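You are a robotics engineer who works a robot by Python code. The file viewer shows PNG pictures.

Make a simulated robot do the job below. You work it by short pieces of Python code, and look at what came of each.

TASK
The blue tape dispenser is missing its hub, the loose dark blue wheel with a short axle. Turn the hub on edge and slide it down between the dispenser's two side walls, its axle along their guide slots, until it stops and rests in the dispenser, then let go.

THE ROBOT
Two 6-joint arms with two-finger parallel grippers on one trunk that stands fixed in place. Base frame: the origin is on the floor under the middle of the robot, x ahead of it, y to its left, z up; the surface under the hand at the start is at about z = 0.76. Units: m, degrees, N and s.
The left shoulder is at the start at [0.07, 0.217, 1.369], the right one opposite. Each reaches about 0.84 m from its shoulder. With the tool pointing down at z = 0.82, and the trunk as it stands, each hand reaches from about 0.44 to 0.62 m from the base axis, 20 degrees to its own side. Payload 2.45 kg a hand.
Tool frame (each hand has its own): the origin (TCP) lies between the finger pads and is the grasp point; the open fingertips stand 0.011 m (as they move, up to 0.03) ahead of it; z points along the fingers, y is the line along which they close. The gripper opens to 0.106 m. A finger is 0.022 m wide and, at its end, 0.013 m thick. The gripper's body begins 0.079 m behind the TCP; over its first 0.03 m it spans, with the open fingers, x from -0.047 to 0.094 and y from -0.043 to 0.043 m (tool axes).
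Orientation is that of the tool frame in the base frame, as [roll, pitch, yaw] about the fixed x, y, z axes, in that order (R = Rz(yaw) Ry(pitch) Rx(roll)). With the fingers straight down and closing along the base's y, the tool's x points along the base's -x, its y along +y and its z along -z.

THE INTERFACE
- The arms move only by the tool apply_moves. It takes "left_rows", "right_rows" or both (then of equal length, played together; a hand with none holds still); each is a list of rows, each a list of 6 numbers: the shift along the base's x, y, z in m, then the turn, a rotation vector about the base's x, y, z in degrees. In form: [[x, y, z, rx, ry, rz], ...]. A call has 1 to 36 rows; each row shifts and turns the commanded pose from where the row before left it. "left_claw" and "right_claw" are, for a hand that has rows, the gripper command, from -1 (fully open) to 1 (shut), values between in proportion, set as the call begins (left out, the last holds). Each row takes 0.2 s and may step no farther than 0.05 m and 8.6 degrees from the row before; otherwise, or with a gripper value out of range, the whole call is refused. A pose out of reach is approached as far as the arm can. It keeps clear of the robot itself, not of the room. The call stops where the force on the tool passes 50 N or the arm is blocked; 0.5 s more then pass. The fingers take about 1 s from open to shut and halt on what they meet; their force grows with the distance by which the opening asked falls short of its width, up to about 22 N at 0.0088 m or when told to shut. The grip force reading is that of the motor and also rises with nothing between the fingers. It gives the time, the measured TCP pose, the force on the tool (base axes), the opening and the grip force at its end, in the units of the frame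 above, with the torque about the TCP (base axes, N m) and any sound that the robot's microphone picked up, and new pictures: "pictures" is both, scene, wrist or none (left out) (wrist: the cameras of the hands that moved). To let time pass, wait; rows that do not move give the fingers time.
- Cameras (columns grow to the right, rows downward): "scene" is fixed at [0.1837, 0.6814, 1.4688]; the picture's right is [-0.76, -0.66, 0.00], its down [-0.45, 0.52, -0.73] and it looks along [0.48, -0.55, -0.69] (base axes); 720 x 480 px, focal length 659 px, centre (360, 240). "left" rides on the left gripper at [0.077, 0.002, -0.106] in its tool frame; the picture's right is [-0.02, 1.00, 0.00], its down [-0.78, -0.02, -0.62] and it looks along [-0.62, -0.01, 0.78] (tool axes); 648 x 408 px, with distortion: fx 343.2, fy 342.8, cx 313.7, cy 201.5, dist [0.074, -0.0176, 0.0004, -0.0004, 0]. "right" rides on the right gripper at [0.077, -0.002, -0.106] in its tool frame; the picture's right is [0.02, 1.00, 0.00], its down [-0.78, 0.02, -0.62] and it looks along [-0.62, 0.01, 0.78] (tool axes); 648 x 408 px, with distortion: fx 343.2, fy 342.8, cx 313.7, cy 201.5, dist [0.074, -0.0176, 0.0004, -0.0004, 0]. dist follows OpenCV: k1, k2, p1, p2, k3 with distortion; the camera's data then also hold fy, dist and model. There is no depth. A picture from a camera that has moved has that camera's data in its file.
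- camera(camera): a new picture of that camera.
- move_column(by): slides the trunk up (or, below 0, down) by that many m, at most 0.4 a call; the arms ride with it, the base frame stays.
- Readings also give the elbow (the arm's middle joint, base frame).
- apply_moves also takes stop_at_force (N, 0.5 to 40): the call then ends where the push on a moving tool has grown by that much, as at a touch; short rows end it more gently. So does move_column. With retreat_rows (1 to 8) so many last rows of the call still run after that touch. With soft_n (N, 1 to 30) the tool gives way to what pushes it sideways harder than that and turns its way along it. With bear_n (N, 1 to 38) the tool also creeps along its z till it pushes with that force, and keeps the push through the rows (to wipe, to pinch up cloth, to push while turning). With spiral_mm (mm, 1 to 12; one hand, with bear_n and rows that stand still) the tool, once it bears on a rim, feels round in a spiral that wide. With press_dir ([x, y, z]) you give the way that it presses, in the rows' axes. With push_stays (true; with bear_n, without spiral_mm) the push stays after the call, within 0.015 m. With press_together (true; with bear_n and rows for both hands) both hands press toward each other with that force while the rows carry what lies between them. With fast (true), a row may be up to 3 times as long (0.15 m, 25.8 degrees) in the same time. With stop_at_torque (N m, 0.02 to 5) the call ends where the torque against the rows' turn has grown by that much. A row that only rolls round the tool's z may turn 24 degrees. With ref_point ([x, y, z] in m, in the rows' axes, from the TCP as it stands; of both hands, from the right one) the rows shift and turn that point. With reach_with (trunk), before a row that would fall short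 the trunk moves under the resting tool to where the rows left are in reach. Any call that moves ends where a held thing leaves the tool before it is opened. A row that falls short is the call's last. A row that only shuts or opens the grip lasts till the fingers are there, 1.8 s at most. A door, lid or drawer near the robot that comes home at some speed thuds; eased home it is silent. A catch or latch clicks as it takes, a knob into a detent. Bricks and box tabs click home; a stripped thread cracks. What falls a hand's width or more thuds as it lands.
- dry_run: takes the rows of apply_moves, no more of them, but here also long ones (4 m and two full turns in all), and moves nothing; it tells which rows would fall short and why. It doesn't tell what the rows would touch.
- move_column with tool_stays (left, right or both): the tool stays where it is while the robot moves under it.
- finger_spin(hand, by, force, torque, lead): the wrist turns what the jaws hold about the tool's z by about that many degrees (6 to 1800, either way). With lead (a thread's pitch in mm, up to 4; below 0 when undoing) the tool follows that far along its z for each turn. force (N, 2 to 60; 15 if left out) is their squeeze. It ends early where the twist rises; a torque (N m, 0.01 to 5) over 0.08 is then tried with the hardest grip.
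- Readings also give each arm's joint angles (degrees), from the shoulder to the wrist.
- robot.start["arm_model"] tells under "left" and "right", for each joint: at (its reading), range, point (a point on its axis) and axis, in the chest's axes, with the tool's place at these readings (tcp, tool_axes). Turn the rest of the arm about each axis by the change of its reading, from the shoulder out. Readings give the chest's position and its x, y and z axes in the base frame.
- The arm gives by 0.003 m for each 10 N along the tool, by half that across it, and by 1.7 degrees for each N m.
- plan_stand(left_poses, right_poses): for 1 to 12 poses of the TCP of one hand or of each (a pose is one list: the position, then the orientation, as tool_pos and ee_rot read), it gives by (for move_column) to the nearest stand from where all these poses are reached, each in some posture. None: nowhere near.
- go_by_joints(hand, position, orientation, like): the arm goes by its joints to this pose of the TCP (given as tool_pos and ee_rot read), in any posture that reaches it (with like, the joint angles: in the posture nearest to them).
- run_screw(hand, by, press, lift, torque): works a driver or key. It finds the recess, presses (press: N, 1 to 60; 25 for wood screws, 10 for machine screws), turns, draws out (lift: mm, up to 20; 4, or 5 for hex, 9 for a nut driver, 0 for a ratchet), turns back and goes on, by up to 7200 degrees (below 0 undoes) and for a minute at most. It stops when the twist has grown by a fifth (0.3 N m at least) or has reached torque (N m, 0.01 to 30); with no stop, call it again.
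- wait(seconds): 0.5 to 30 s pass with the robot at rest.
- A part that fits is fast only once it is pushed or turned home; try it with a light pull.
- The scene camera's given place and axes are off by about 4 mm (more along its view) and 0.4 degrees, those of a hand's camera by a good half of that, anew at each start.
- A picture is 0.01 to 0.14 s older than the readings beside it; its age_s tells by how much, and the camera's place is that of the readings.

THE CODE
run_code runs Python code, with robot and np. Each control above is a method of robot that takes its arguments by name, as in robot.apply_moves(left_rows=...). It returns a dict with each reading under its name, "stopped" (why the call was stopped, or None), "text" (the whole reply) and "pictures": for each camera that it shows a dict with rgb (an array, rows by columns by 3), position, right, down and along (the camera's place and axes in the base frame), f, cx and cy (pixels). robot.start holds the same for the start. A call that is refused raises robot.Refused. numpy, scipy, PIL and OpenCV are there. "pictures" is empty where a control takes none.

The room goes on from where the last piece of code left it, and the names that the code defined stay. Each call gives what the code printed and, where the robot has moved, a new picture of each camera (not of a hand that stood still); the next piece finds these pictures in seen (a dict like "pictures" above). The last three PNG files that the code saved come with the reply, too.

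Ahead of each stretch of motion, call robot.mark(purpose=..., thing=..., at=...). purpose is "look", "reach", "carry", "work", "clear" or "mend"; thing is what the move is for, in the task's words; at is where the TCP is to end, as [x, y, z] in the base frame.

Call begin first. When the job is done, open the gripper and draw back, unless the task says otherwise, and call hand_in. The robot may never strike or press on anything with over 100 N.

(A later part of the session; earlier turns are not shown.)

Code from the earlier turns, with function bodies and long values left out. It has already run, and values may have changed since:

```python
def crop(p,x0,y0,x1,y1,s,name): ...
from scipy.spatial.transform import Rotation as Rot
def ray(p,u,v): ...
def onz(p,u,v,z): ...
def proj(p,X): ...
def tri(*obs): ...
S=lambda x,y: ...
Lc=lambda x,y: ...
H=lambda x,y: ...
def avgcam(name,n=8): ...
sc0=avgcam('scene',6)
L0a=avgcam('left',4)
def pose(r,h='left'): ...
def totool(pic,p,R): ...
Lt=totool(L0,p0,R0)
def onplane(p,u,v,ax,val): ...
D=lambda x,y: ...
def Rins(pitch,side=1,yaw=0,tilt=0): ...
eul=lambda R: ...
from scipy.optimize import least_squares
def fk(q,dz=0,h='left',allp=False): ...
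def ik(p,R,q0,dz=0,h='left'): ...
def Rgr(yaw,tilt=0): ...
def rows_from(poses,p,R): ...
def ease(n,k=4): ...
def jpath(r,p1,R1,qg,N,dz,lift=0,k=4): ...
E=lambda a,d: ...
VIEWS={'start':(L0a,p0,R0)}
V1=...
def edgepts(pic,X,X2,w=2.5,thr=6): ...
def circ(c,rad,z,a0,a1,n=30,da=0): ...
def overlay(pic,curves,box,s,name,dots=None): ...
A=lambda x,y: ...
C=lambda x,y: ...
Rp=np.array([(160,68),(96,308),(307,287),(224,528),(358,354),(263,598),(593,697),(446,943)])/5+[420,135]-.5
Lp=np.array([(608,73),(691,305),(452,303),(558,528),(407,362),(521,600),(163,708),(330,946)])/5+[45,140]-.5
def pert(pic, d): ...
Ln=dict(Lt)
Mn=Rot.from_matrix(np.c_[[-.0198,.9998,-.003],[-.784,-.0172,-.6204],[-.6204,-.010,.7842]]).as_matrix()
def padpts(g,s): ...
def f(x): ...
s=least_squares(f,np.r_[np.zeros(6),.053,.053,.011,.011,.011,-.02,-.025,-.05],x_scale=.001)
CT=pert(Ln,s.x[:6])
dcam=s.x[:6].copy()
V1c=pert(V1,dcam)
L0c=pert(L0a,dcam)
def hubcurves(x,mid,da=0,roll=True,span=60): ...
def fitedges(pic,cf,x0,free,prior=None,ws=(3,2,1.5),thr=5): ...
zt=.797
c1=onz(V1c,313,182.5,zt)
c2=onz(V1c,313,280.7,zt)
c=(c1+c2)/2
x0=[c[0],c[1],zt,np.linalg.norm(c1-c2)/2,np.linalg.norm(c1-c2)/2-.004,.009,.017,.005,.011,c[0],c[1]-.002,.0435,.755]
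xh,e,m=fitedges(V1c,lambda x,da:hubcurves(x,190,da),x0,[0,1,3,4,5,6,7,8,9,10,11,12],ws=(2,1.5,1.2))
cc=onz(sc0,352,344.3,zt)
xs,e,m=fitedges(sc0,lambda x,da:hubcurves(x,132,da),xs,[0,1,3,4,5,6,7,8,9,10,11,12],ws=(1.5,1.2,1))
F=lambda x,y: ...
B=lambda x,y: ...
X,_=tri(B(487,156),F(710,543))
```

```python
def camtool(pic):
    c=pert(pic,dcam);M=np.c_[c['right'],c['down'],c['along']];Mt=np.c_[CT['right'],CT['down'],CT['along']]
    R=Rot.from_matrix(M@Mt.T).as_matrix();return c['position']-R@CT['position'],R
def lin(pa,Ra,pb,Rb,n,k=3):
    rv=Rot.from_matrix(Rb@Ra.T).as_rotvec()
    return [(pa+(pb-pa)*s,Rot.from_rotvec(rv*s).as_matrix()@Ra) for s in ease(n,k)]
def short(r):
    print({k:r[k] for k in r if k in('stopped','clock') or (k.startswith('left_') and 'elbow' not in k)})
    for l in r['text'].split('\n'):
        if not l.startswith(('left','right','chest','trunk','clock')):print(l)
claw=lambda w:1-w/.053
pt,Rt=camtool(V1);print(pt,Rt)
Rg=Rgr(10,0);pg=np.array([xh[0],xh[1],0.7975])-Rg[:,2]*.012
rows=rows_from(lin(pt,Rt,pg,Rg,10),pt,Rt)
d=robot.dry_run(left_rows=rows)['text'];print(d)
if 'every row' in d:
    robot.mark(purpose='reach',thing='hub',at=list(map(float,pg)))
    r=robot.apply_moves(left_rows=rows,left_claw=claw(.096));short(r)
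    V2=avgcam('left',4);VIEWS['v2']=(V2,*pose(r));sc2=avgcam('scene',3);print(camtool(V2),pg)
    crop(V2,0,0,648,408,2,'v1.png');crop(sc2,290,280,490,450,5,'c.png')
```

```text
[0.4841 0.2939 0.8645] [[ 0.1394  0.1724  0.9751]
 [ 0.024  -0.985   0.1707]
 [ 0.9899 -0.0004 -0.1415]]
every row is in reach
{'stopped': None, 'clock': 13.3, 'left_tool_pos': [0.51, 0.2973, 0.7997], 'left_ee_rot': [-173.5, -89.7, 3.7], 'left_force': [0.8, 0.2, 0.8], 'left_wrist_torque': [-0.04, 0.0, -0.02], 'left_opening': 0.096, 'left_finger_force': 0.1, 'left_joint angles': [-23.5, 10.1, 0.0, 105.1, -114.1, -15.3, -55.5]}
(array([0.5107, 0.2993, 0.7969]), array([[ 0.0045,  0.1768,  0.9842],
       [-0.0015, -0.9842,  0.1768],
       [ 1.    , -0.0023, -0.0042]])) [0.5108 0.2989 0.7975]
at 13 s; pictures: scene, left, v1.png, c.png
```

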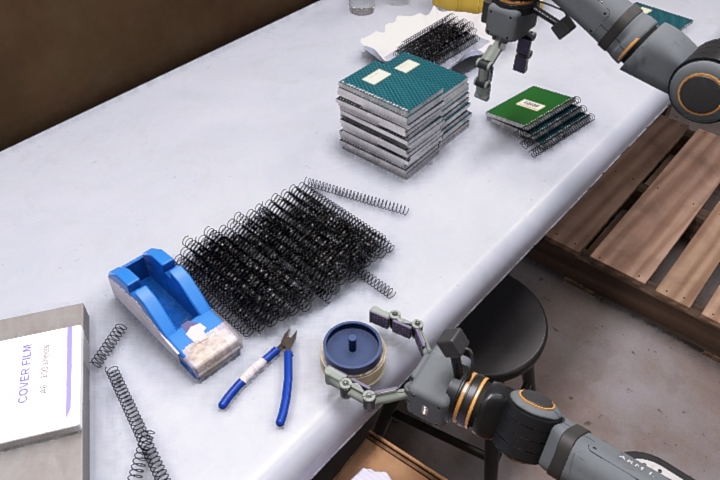

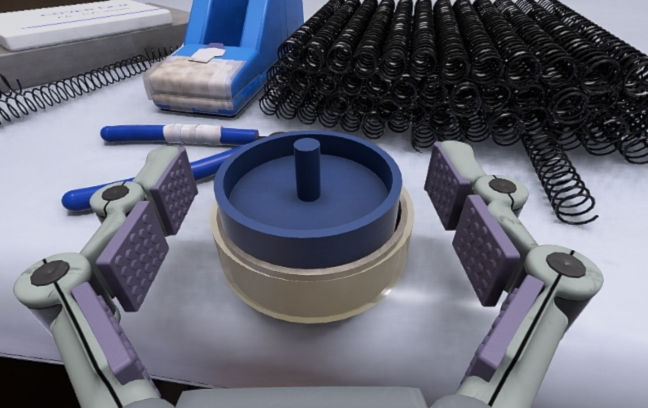

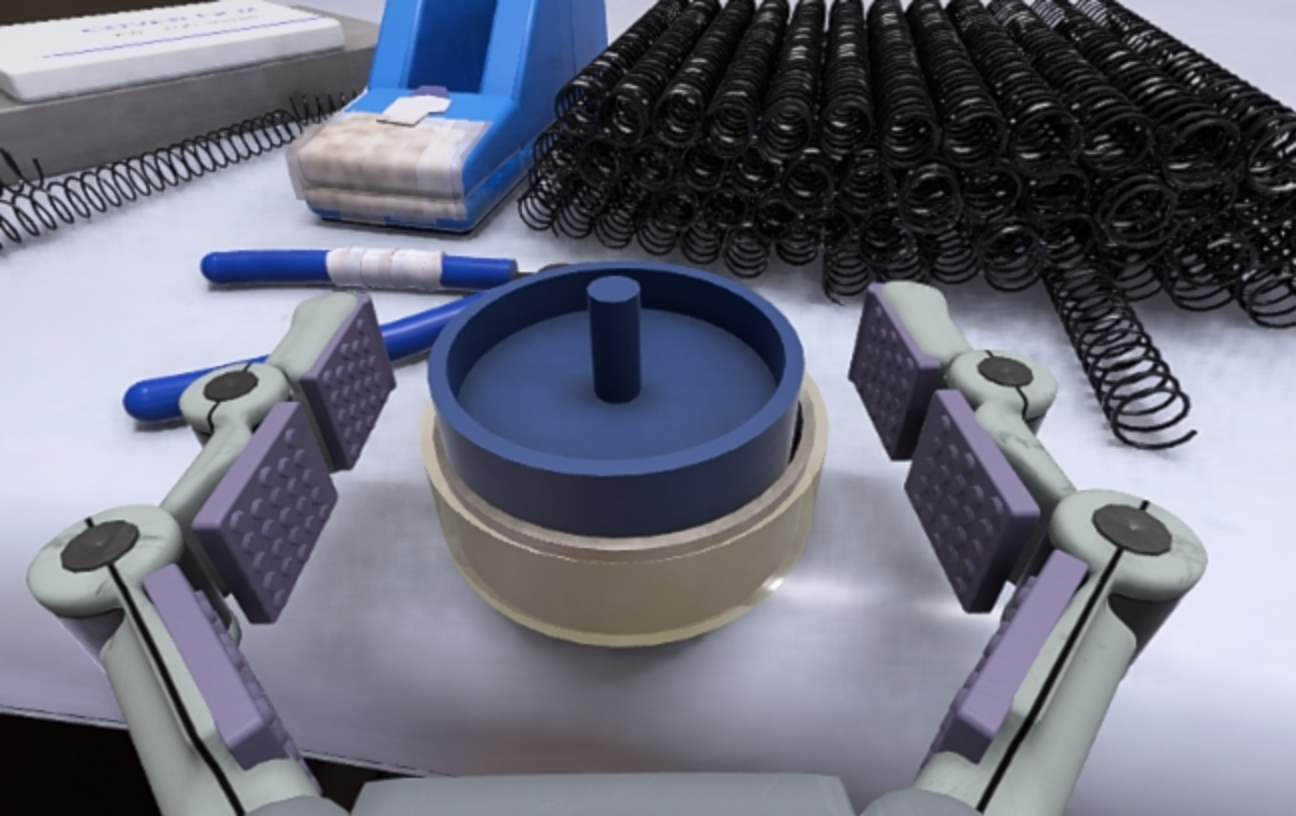

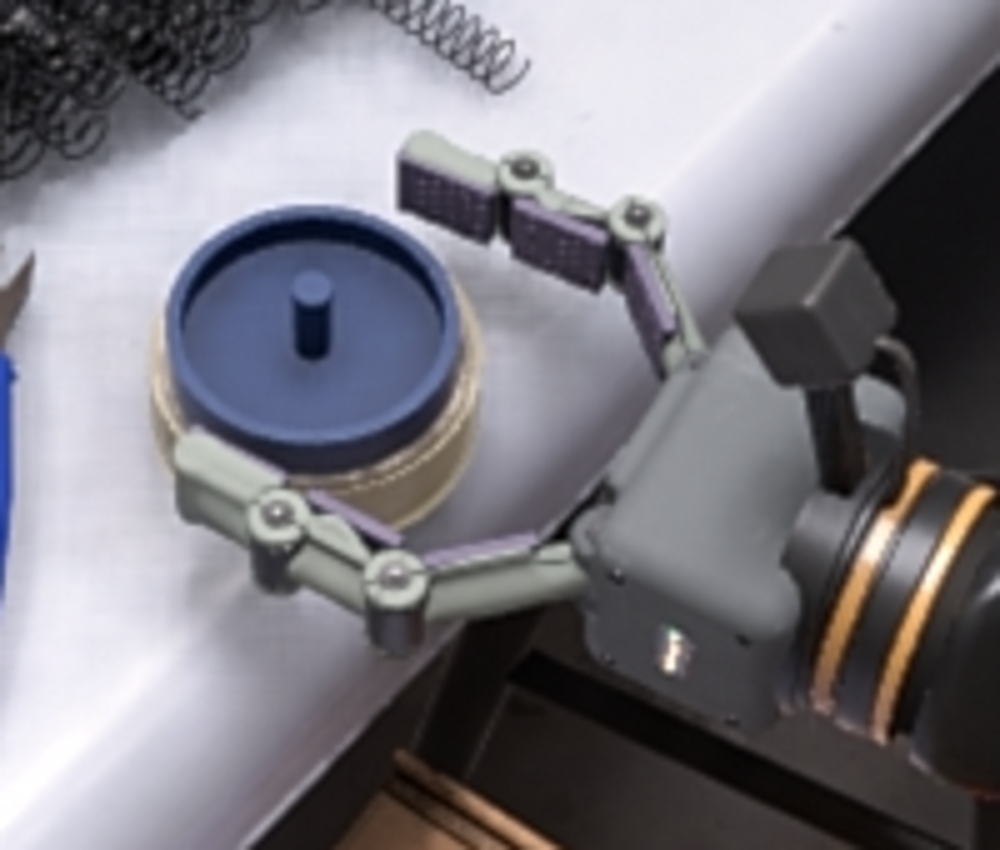

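```python
V2c=pert(V2,dcam)
def hc2(x,da):
    cx,cy,zt,Ro,Ri,dw,th,ra,ha,rx,ry,Rr,zb,Rri=x;c=(cx,cy);mid=190
    return [circ(c,Ro,zt,mid-140,mid+160,50,da),circ(c,Ri,zt,mid+100,mid+260,30,da),circ(c,Ri,zt-dw,mid+125,mid+160,12,da),circ(c,Ri,zt-dw,mid+200,mid+235,12,da),circ(c,ra,zt+ha,mid-70,mid+70,10,da),circ(c,ra,zt-dw,mid-70,mid+70,10,da),
      circ((rx,ry),Rri,zt-th,mid-65,mid+90,30,da),circ((rx,ry),Rr,zb,mid-40,mid+40,20,da),circ((rx,ry),Rr,zt-th,mid+75,mid+100,8,da),circ((rx,ry),Rr,zt-th,mid-90,mid-75,8,da),circ((rx,ry),Rr,zt-th,mid-40,mid+40,16,da)]
x2,e,m=fitedges(V2c,hc2,np.r_[xh,.038],[0,1,2,4,5,6,7,8,9,10,11,12,13],ws=(3,2,1.2,1))
print(x2*1000,m);overlay(V2c,hc2(x2,0),(200,120,430,335),5,'a.png',e)
o1=V1c['position'];o2=V2c['position'];d1=xh[:3]-o1;d2=x2[:3]-o2
sol=np.linalg.lstsq((d1-d2)[:,None],o2-o1,rcond=None)[0];print('scale',sol,o1+d1*sol,o2+d2*sol)
print(tri((V1c,*proj(V1c,xh[:3])[0]),(V2c,*proj(V2c,x2[:3])[0])))
pt,Rt=camtool(V2);print('hub top in tool',Rt.T@(x2[:3]-pt))
print('tip',onplane(CT,870/2-.5,284/2-.5,0,.0107),onplane(CT,371/2-.5,295/2-.5,0,.0107))
for xx in(.011,.012):print('kn',onplane(CT,1005/2-.5,371/2-.5,0,xx),onplane(CT,232/2-.5,386/2-.5,0,xx),onplane(CT,1133/2-.5,528/2-.5,0,xx),onplane(CT,100/2-.5,546/2-.5,0,xx))
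```

```text
[  522.3577   302.2645   796.9407    37.046     33.529     10.7778  3805.2696     4.9242    12.9003  5254.0586  1277.7732  1810.2904 -4044.8196
  1600.992 ] 0.1663845850931016
scale [1.0004] [0.5227 0.301  0.7969] [0.5224 0.3023 0.7969]
(array([0.5224, 0.3016, 0.797 ]), [np.float64(0.0006613705210386911), np.float64(0.0006613705210387511)])
hub top in tool [ 0.0001 -0.0008  0.012 ]
tip [0.0107 0.0487 0.0158] [ 0.0107 -0.048   0.0154]
kn [ 0.011   0.0611 -0.0143] [ 0.011  -0.061  -0.0143] [ 0.011   0.0618 -0.0467] [ 0.011  -0.0618 -0.0468]
kn [ 0.012   0.0602 -0.0156] [ 0.012  -0.06   -0.0157] [ 0.012   0.0609 -0.0476] [ 0.012  -0.0608 -0.0477]
at 13 s; pictures: a.png
```

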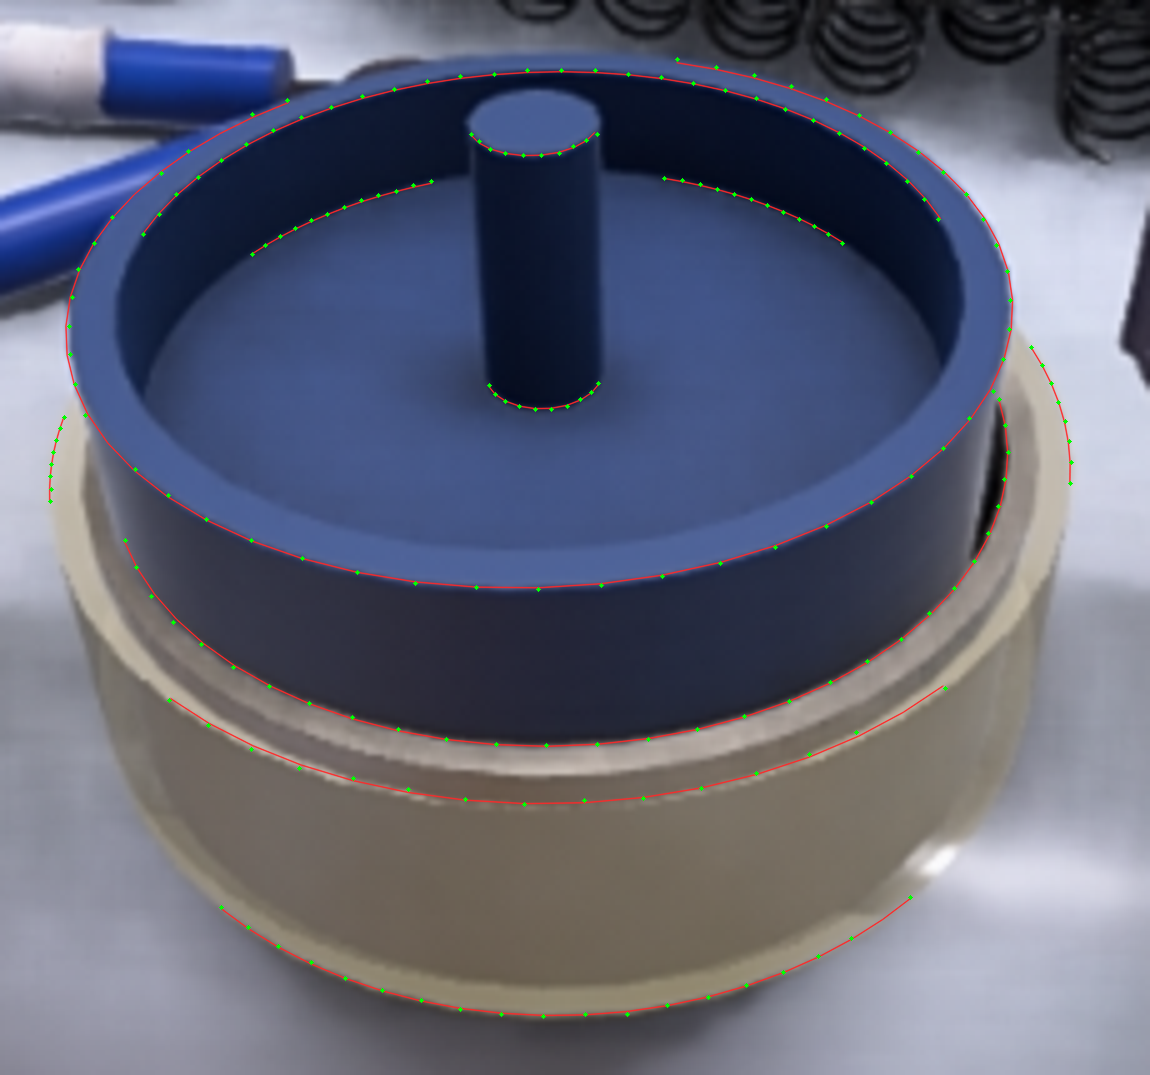

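```python
def still(n):return [[0.]*6]*n
dlt=Rt@[0,-.0007,0]+[0,0,-.004]
robot.mark(purpose='reach',thing='hub',at=list(map(float,pt+dlt)))
rows=rows_from(lin(pt,Rt,pt+dlt,Rgr(10.18,0),2,1),pt,Rt)
r=robot.apply_moves(left_rows=rows+still(4),left_claw=1);short(r)
V3=avgcam('left',2);print(camtool(V3))
if r['stopped'] is None and .069<r['left_opening']<.076:
    robot.mark(purpose='carry',thing='hub',at=list(map(float,pt+dlt+[0,0,.016])))
    r=robot.apply_moves(left_rows=[[0,0,.004,0,0,0]]*4);short(r)
V4=avgcam('left',4);sc4=avgcam('scene',3);print(camtool(V4))
crop(V3,160,100,480,350,3,'a.png');crop(V4,160,100,480,380,4,'b.png');crop(sc4,290,280,490,450,5,'c.png')
```

```text
{'stopped': None, 'clock': 14.5, 'left_tool_pos': [0.5084, 0.2969, 0.7957], 'left_ee_rot': [14.3, -89.3, 176.0], 'left_force': [-1.1, 1.0, 6.5], 'left_mean force': [-0.01, 0.95, 4.97], 'left_wrist_torque': [0.06, -0.01, 0.0], 'left_opening': 0.0737, 'left_finger_force': 22.2, 'left_joint angles': [-23.3, 9.7, 0.0, 103.8, -120.3, -16.3, -49.5]}
(array([0.5095, 0.299 , 0.7957]), array([[-0.013 ,  0.1801,  0.9836],
       [-0.0009, -0.9837,  0.1801],
       [ 0.9999,  0.0015,  0.013 ]]))
{'stopped': None, 'clock': 16.0, 'left_tool_pos': [0.5096, 0.2964, 0.8096], 'left_ee_rot': [50.6, -89.5, 139.5], 'left_force': [0.4, -0.5, 0.9], 'left_wrist_torque': [0.02, 0.01, -0.02], 'left_opening': 0.0737, 'left_finger_force': 21.9, 'left_joint angles': [-24.1, 10.3, 0.0, 107.3, -109.6, -15.2, -59.8]}
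(array([0.5083, 0.2986, 0.8096]), array([[-0.0041,  0.1789,  0.9839],
       [ 0.0048, -0.9839,  0.1789],
       [ 1.    ,  0.0055,  0.0032]]))
at 16 s; pictures: scene, left, a.png, b.png, c.png
```

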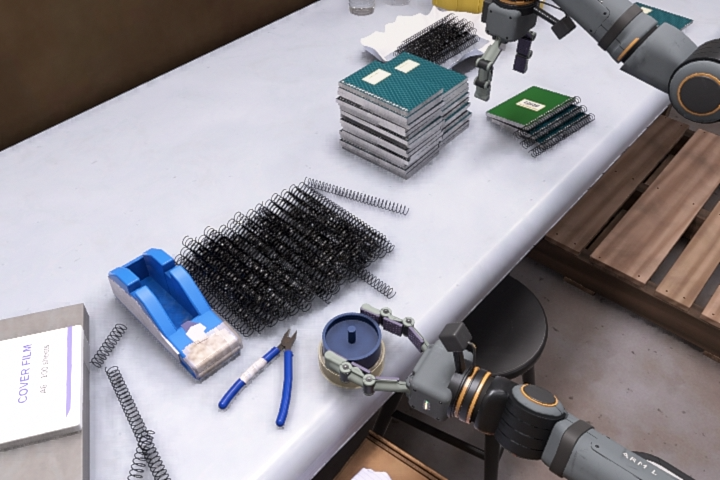

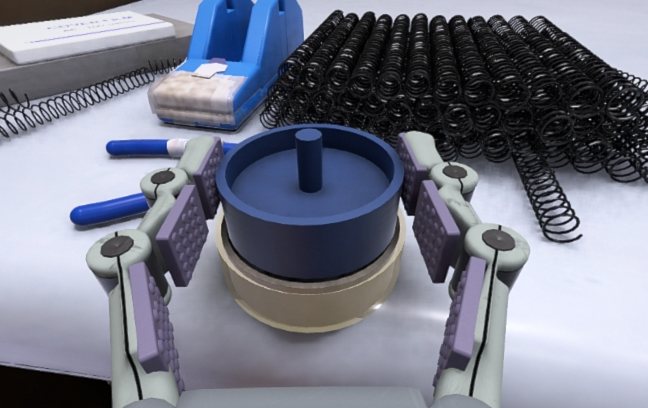

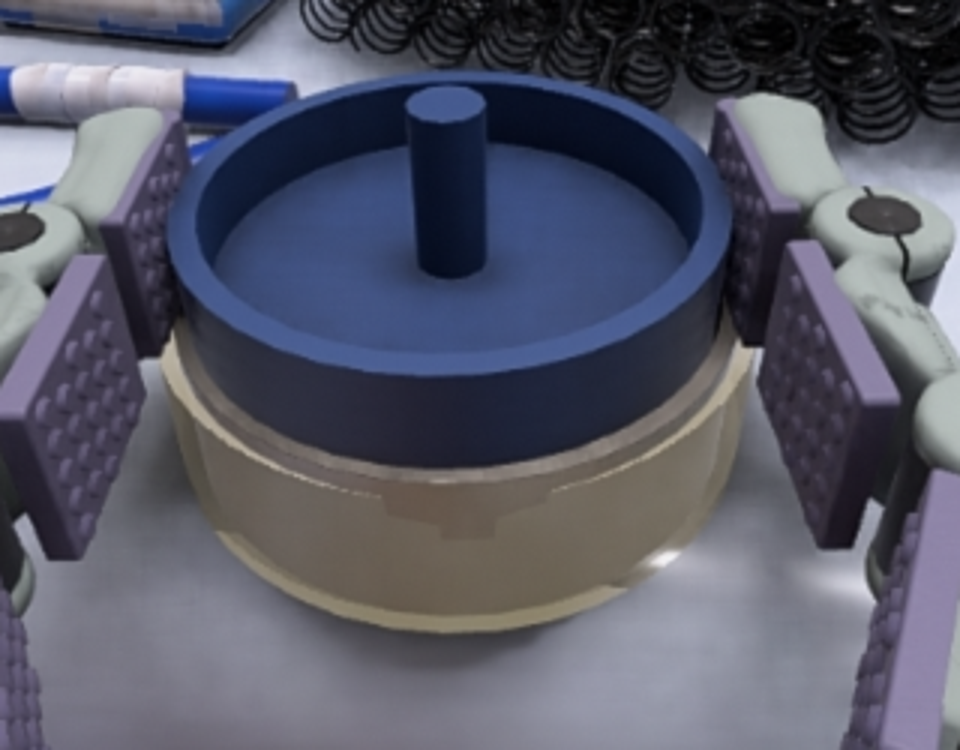

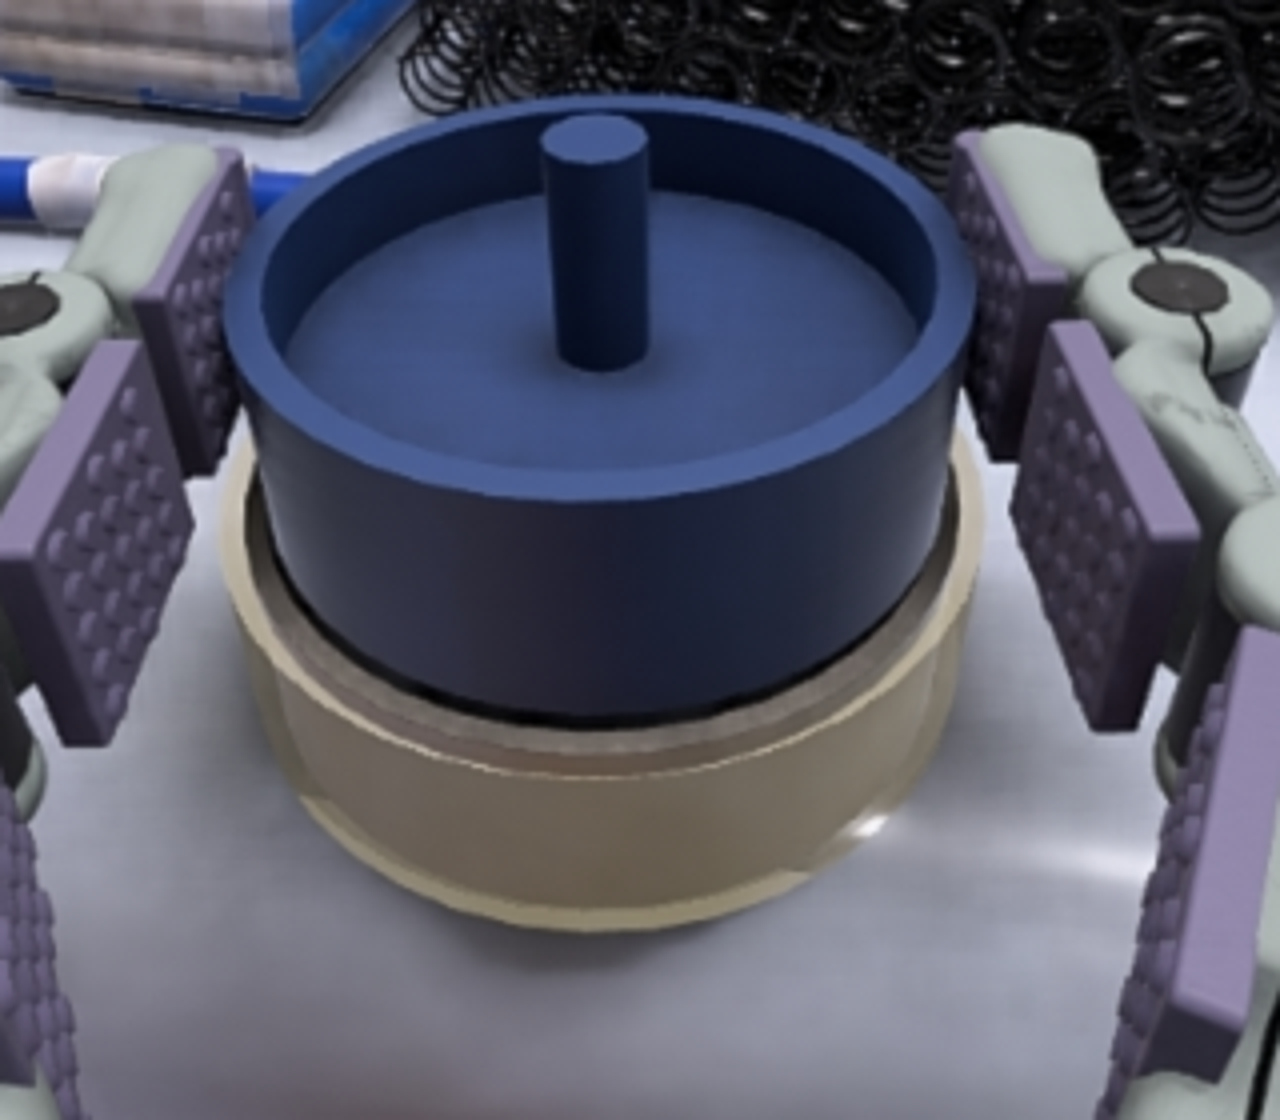

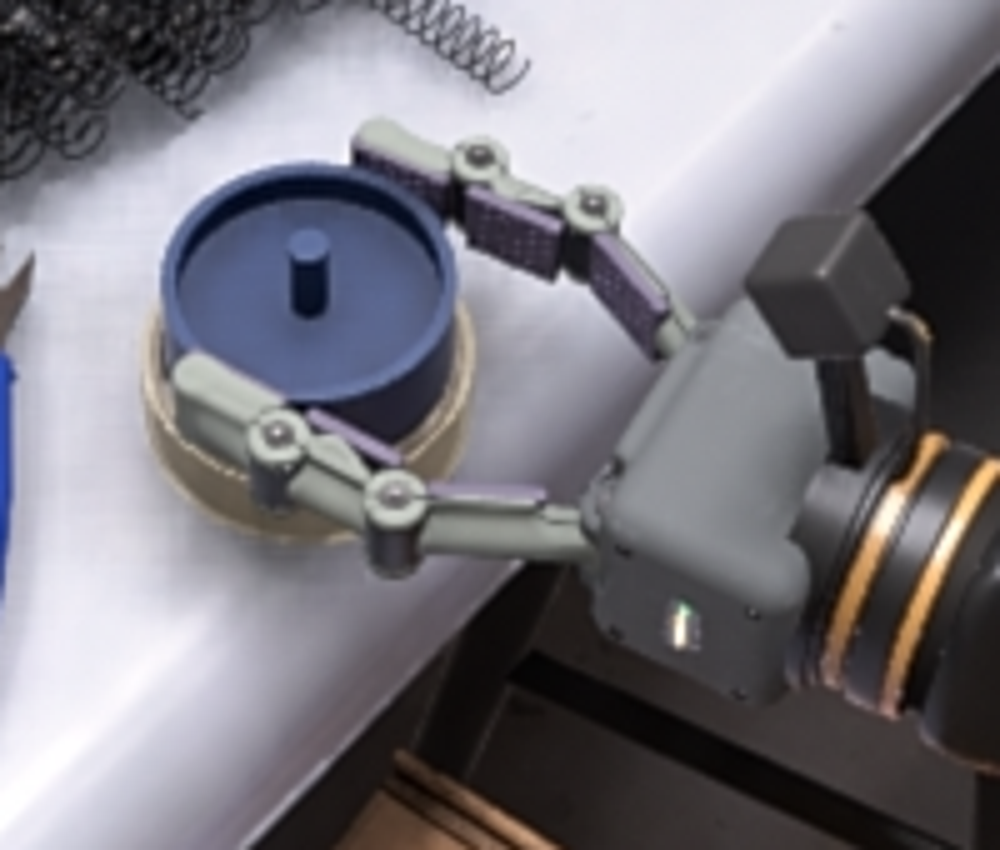

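```python
def toolpic(pic):
    q=dict(CT);q['rgb']=pic['rgb'];return q
def tcirc(x,rad,h,a0,a1,n,da):
    # hub frame in the tool: x[:3] centre of the top face, x[3],x[4] turns about the tool's y and z; angle 0 = toward the palm
    a=np.radians(np.linspace(a0,a1,n)+da);R=Rot.from_rotvec([0,x[3],x[4]]).as_matrix()
    return x[:3]+np.c_[np.full(n,h),rad*np.sin(a),-rad*np.cos(a)]@R.T
def hct(x,da):
    Ro,Ri,dw,W,ra,ha=x[5:]
    return [tcirc(x,Ro,0,-70,70,24,da),tcirc(x,Ri,0,100,260,30,da),tcirc(x,Ri,-dw,125,160,12,da),tcirc(x,Ri,-dw,200,235,12,da),tcirc(x,ra,ha,-70,70,10,da),tcirc(x,ra,-dw,-70,70,10,da),tcirc(x,Ro,-W,-45,45,20,da)]
T4=toolpic(V4)
x0=np.array([.0015,0,.012,0,0,.03705,.0335,.0107,.028,.00492,.0129])
for W in(.025,.026,.027,.028,.029):
    x0[8]=W;print(W,proj(T4,hct(x0,0)[-1])[:,1].max(),100+714/4-.5)
x0[8]=.0275
xt,e,m=fitedges(T4,lambda x,da:hct(x,da)[:-1],x0,[0,1,2,3,4],ws=(4,2,1.2));print(xt*1000,np.degrees(xt[3:5]),m)
def g(t):
    x=xt.copy();x[8]=t[0];return [proj(T4,hct(x,0)[-1])[:,1].max()-(100+714/4-.5)]
xt[8]=least_squares(g,[.027],x_scale=.001).x[0];print(xt[8])
T4b=dict(T4);T4b['rgb']=(255*(V4['rgb']/255.)**.6).astype(np.uint8)
overlay(T4b,hct(xt,0),(200,115,430,335),5,'a.png',e)
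print(V4['rgb'][272:286,305:315].mean(1).round())
V4c=pert(V4,dcam);pt,Rt=camtool(V4)
def rollc(x,da):
    rx,ry,z,Rri,Rr,zb=x;mid=190
    return [circ((rx,ry),Rri,z,mid-50,mid+50,24,da),circ((rx,ry),Rr,zb,mid-40,mid+40,20,da),circ((rx,ry),Rr,z,mid+75,mid+95,8,da),circ((rx,ry),Rr,z,mid-95,mid-75,8,da),circ((rx,ry),Rr,z,mid-40,mid+40,16,da)]
a=onz(V4c,160+218/4-.5,100+530/4,.782);b=onz(V4c,160+984/4-.5,100+510/4,.782);n_=onz(V4c,310,100+778/4-.5,.782)
cc=n_+Rt[:,2]*.0425;cc+=Rt[:,1]*((a+b)/2-cc)@Rt[:,1]*0
xr,e,m=fitedges(V4c,rollc,[cc[0],cc[1],.782,.0377,.0425,.757],[0,1,2,3,5],ws=(3,2,1.2));print(xr*1000,m)
overlay(V4c,rollc(xr,0),(200,115,430,345),4,'b.png',e)
print('hub top',pt+Rt@xt[:3],'bottom',pt+Rt@(xt[:3]-[xt[8],0,0]))
```

```text
0.025 284.56121738211726 278.0
0.026 286.3529819347672 278.0
0.027 288.1280233074224 278.0
0.028 289.88659088223017 278.0
0.029 291.62892865951585 278.0
[ 3.5762  0.0228 10.0006 41.0585 -5.0697 37.05   33.5    10.7    27.5     4.92   12.9   ] [ 2.3525 -0.2905] 0.17058330993743218
0.02062634764751829
[[ 30.  31.  47.]
 [ 30.  31.  46.]
 [ 31.  31.  46.]
 [ 30.  30.  45.]
 [ 30.  30.  45.]
 [ 30.  31.  44.]
 [ 25.  25.  35.]
 [ 11.  12.  18.]
 [ 10.  10.  14.]
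 [  9.   8.   9.]
 [ 37.  33.  33.]
 [102.  97.  94.]
 [110. 104.  99.]
 [113. 106. 100.]]
[523.6835 301.7721 783.5339  37.5624  42.5    759.043 ] 0.13357065810737975
hub top [0.5182 0.3003 0.8132] bottom [0.5183 0.3002 0.7926]
at 16 s; pictures: a.png, b.png
```

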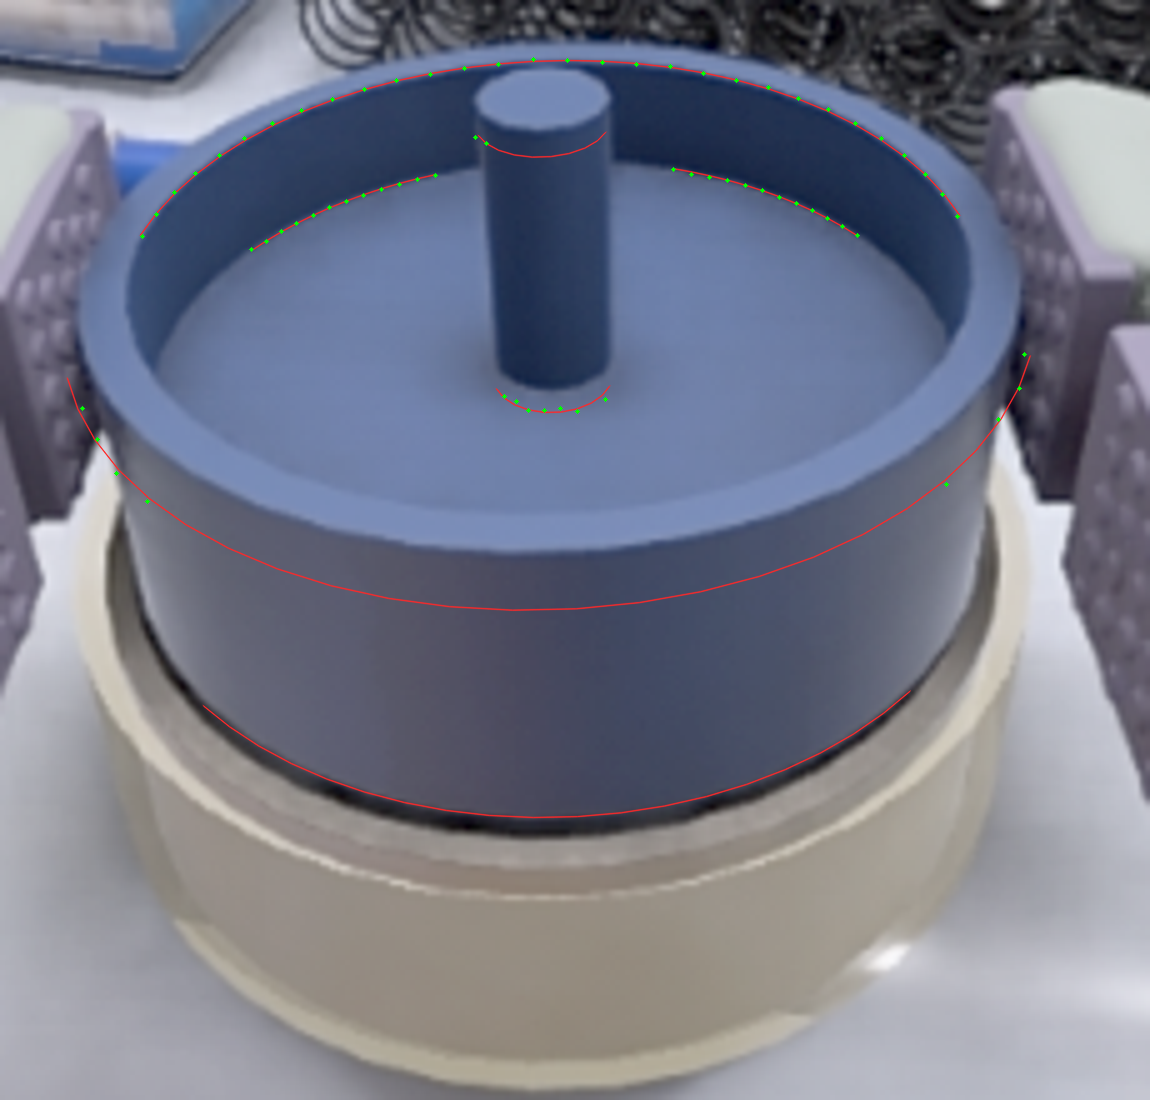

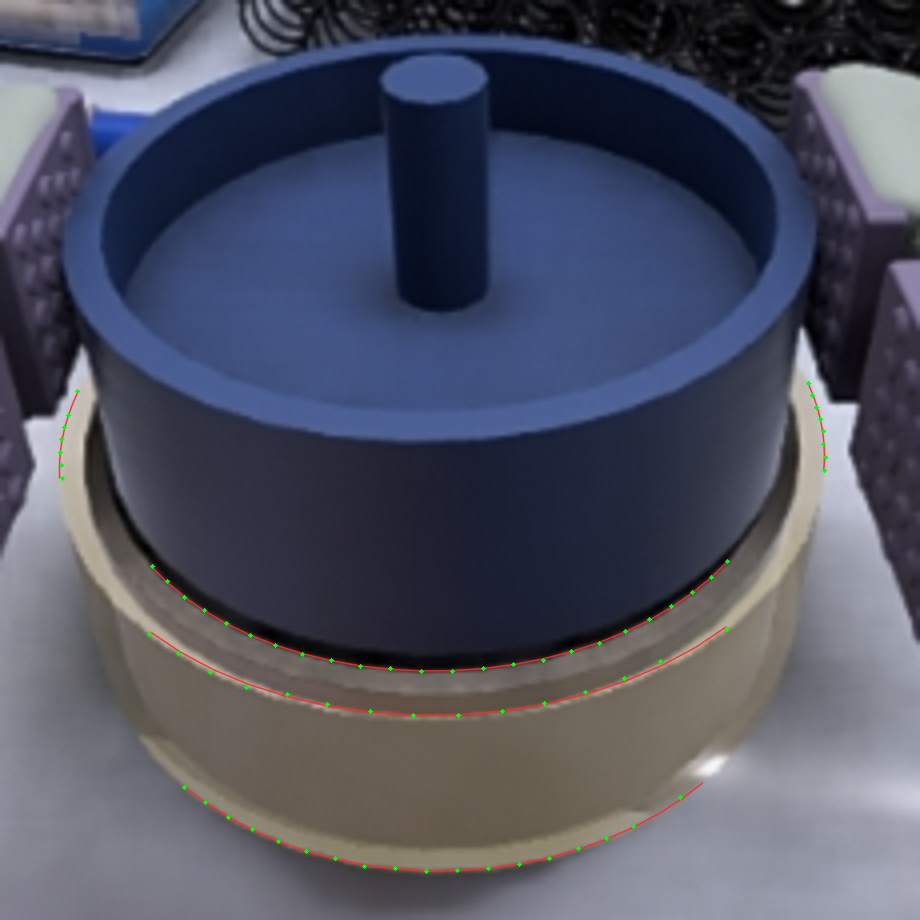

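```python
def hubinit(T,vnear,vfar,vat,vab,ul,ur):
    x=np.array([.0015,0,.012,0,0,.03705,.0335,.0107,.025,.00492,.0129])
    def g(t):
        x[:5]=t;c=[proj(T,k) for k in hct(x,0)];o=proj(T,tcirc(x,x[6],0,0,360,180,0))
        return [c[0][:,1].max()-vnear,c[1][:,1].min()-vfar,c[4][:,1].max()-vat,c[5][:,1].max()-vab,o[:,0].min()-ul,o[:,0].max()-ur,t[4]*100]
    x[:5]=least_squares(g,x[:5].copy(),x_scale=.001).x;return x
x0=hubinit(T4,115+551/5-.5,115+60/5-.5,115+129/5-.5,115+389/5-.5,200+126/5-.5,200+972/5-.5)
xt,e,m=fitedges(T4,lambda x,da:hct(x,da)[:-1],x0,[0,1,2,3,4],ws=(2,1.2));print(xt*1000,np.degrees(xt[3:5]),m)
xt[8]=least_squares(g,[.027],x_scale=.001).x[0];print('width',xt[8])
overlay(T4b,hct(xt,0),(200,115,430,335),5,'a.png',e)
print('hub top',pt+Rt@xt[:3],'bottom',pt+Rt@(xt[:3]-[xt[8],0,0]))
print('tip',onplane(CT,160+957/4-.5,100+133/4-.5,0,.0107),onplane(CT,160+242/4-.5,100+150/4-.5,0,.0107))
print('pad rear',onplane(CT,160+1033/4-.5,100+277/4-.5,0,.0107),onplane(CT,160+160/4-.5,100+298/4-.5,0,.0107))
# cavity floor on the left wall's inner face
yaw=np.radians(-4);nv=np.array([-np.sin(yaw),np.cos(yaw),0])
def onpl(p,u,v,X0,n):
    o,d=ray(p,u,v);return o+d*((X0-o)@n)/(d@n)
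XL=np.array([.7651,.4249,.8213])
for uv in[(400,655),(525,487)]:print(onpl(V1c,195+uv[0]/9-.5,uv[1]/9-.5,XL,nv))
for uv in[(435,170),(285,385)]:print(onpl(L0c,535+uv[0]/8-.5,150+uv[1]/8-.5,XL,nv))
for uv in[(665,178),(695,750),(605,930)]:print('profile',onpl(L0c,535+uv[0]/8-.5,150+uv[1]/8-.5,XL,nv))
```

```text
[ 2.695  -0.0135 14.6124 -5.5824 -3.9957 37.05   33.5    10.7    25.      4.92   12.9   ] [-0.3199 -0.2289] 0.15188034476188414
width 0.0258109020515776
hub top [0.5227 0.3012 0.8124] bottom [0.5228 0.3011 0.7866]
tip [0.0107 0.0366 0.0239] [ 0.0107 -0.0362  0.0234]
pad rear [ 0.0107  0.0378 -0.0032] [ 0.0107 -0.0375 -0.0039]
[0.7527 0.4258 0.7738]
[0.7984 0.4226 0.7756]
[0.7216 0.4279 0.7736]
[0.7482 0.4261 0.7727]
profile [0.7093 0.4288 0.794 ]
profile [0.7453 0.4263 0.828 ]
profile [0.7635 0.425  0.8321]
at 16 s; pictures: a.png
```

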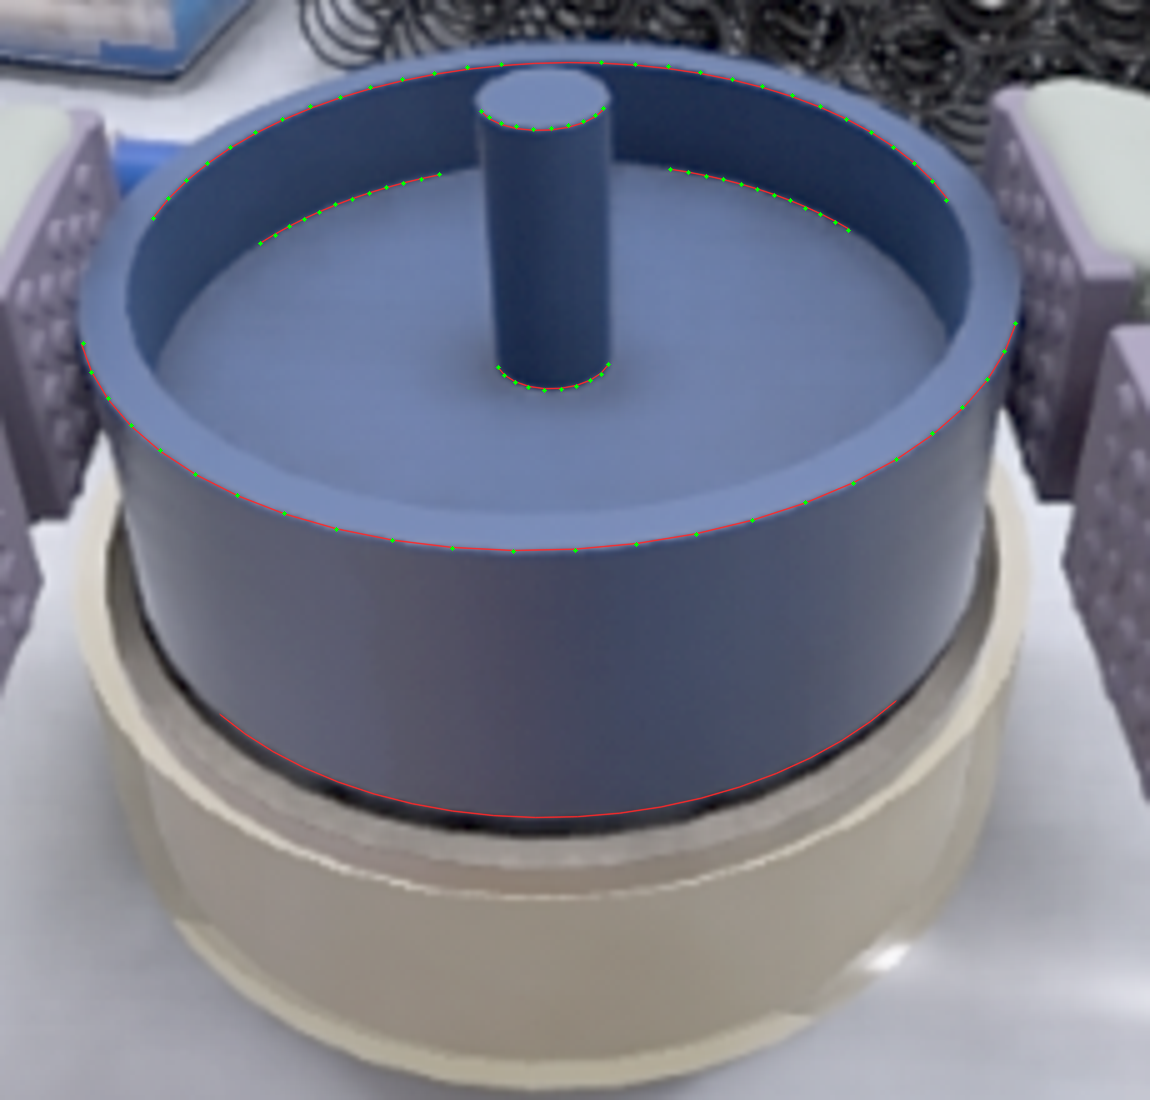

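```python
hubw=xt[8]
hc=pt+Rt@xt[:3];goal=np.array([xr[0],xr[1],0])-Rt[:,2]*.017
d=goal-hc;d[2]=0;print(d)
robot.mark(purpose='carry',thing='hub',at=list(map(float,pt+d+[0,0,-.0033])))
rows=[list(map(float,np.r_[d*k+[0,0,z],0,0,0])) for k,z in((.25,0),(.4,0),(.3,-.0005),(.05,-.0015),(0,-.0013))]
r=robot.apply_moves(left_rows=rows+still(2));short(r)
V5=avgcam('left',3);print(camtool(V5));sc5=avgcam('scene',2)
crop(V5,160,100,480,380,3,'b.png');crop(sc5,290,280,490,450,5,'c.png')
```

```text
[-0.0158 -0.0025  0.    ]
{'stopped': None, 'clock': 17.4, 'left_tool_pos': [0.4955, 0.2945, 0.8072], 'left_ee_rot': [24.8, -89.4, 165.5], 'left_force': [0.4, 1.0, 2.8], 'left_mean force': [-0.11, 0.94, 1.97], 'left_wrist_torque': [0.14, 0.01, 0.04], 'left_opening': 0.0737, 'left_finger_force': 21.9, 'left_joint angles': [-26.7, 10.3, 0.0, 108.5, -114.0, -16.2, -55.5]}
(array([0.4949, 0.2964, 0.8074]), array([[-0.0073,  0.1798,  0.9837],
       [-0.0006, -0.9837,  0.1798],
       [ 1.    ,  0.0008,  0.0073]]))
at 17 s; pictures: scene, left, b.png, c.png
```

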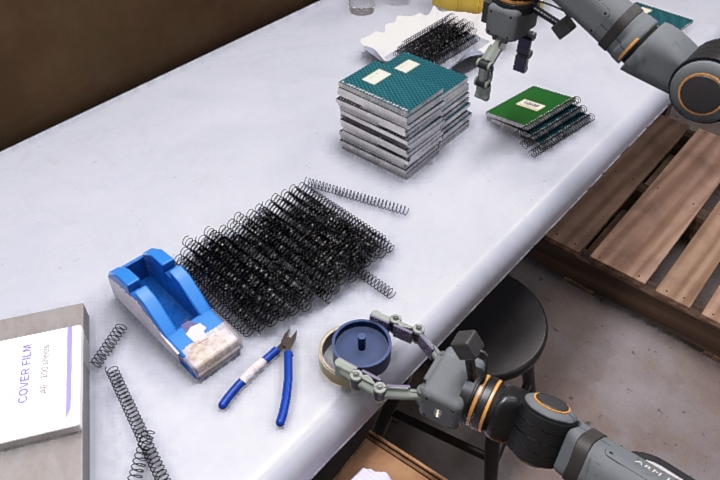

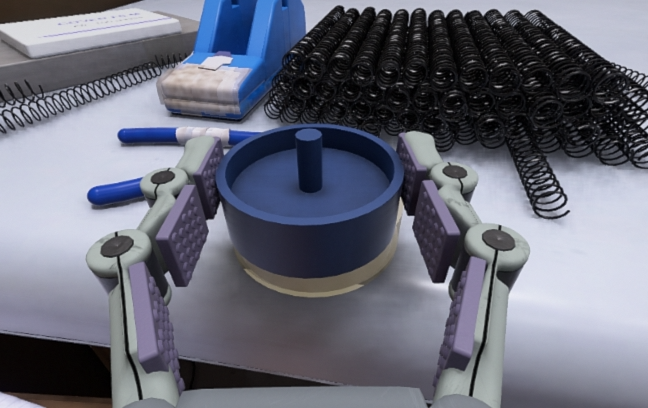

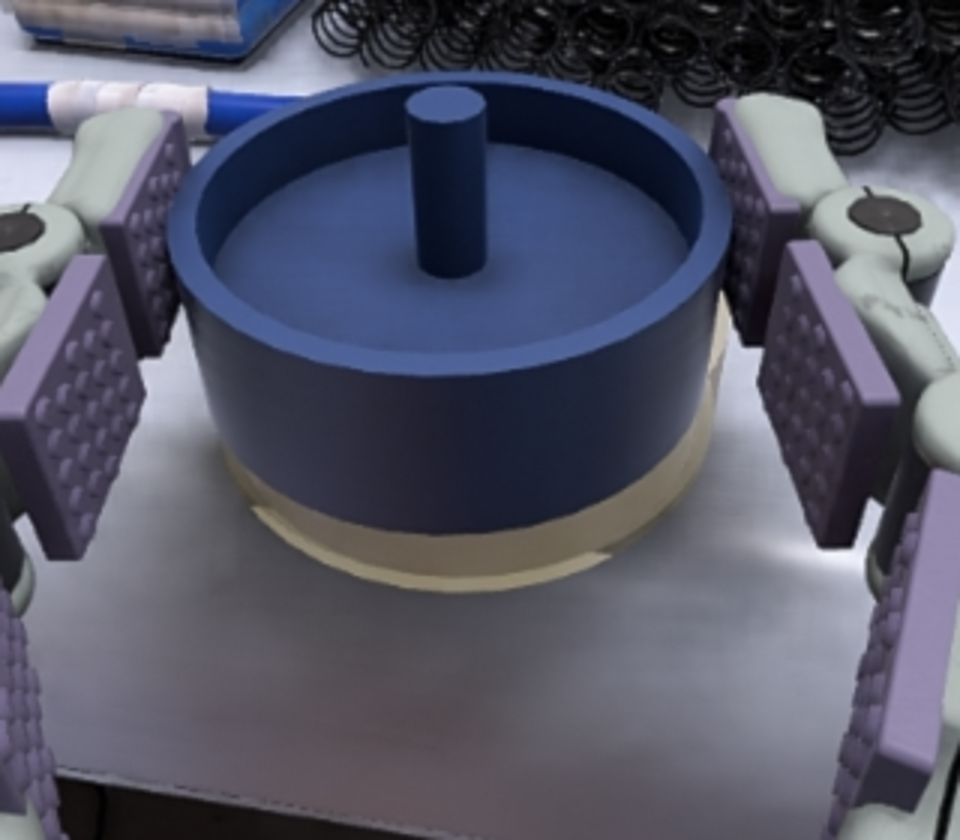

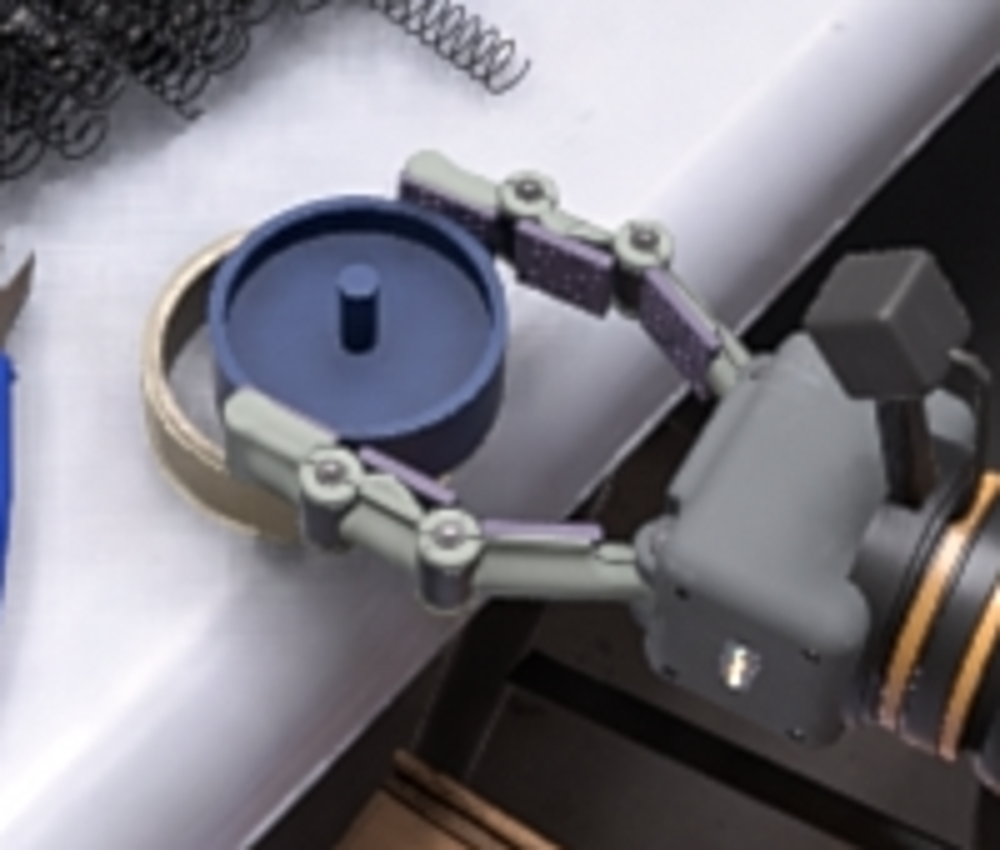

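```python
pt,Rt=camtool(V5)
robot.mark(purpose='reach',thing='hub',at=list(map(float,pt+[0,0,-.0098])))
r=robot.apply_moves(left_rows=still(3)+[[0,0,-.0029,0,0,0]]*3,left_claw=claw(.081));short(r)
V6=avgcam('left',3);pt,Rt=camtool(V6);print(pt,Rt);T6=toolpic(V6)
p5,R5=camtool(V5);x0=xt.copy();x0[:3]=Rt.T@(p5+R5@xt[:3]-pt)
x6,e,m=fitedges(T6,hct,x0,[0,1,2,3,4],ws=(4,2,1.2));print(x0*1000,x6*1000,np.degrees(x6[3:5]),m)
overlay(T6,hct(x6,0),(160,100,480,380),3,'a.png',e)
```

```text
{'stopped': None, 'clock': 19.5, 'left_tool_pos': [0.4948, 0.2968, 0.7977], 'left_ee_rot': [7.5, -89.7, -177.6], 'left_force': [-0.5, 0.1, -0.3], 'left_wrist_torque': [0.01, 0.01, -0.01], 'left_opening': 0.0803, 'left_finger_force': 0.0, 'left_joint angles': [-26.4, 10.2, 0.0, 106.7, -118.9, -16.5, -50.7]}
[0.4951 0.2965 0.7988] [[-0.0054  0.1738  0.9848]
 [-0.0019 -0.9848  0.1738]
 [ 1.     -0.0009  0.0057]]
[11.293   0.016  14.4498 -5.5824 -3.9957 37.05   33.5    10.7    25.8109  4.92   12.9   ] [11.4299  0.7924 14.1975 -2.6767  0.4566 37.05   33.5    10.7    25.8109  4.92   12.9   ] [-0.1534  0.0262] 0.11419239230575265
at 19 s; pictures: scene, left, a.png
```

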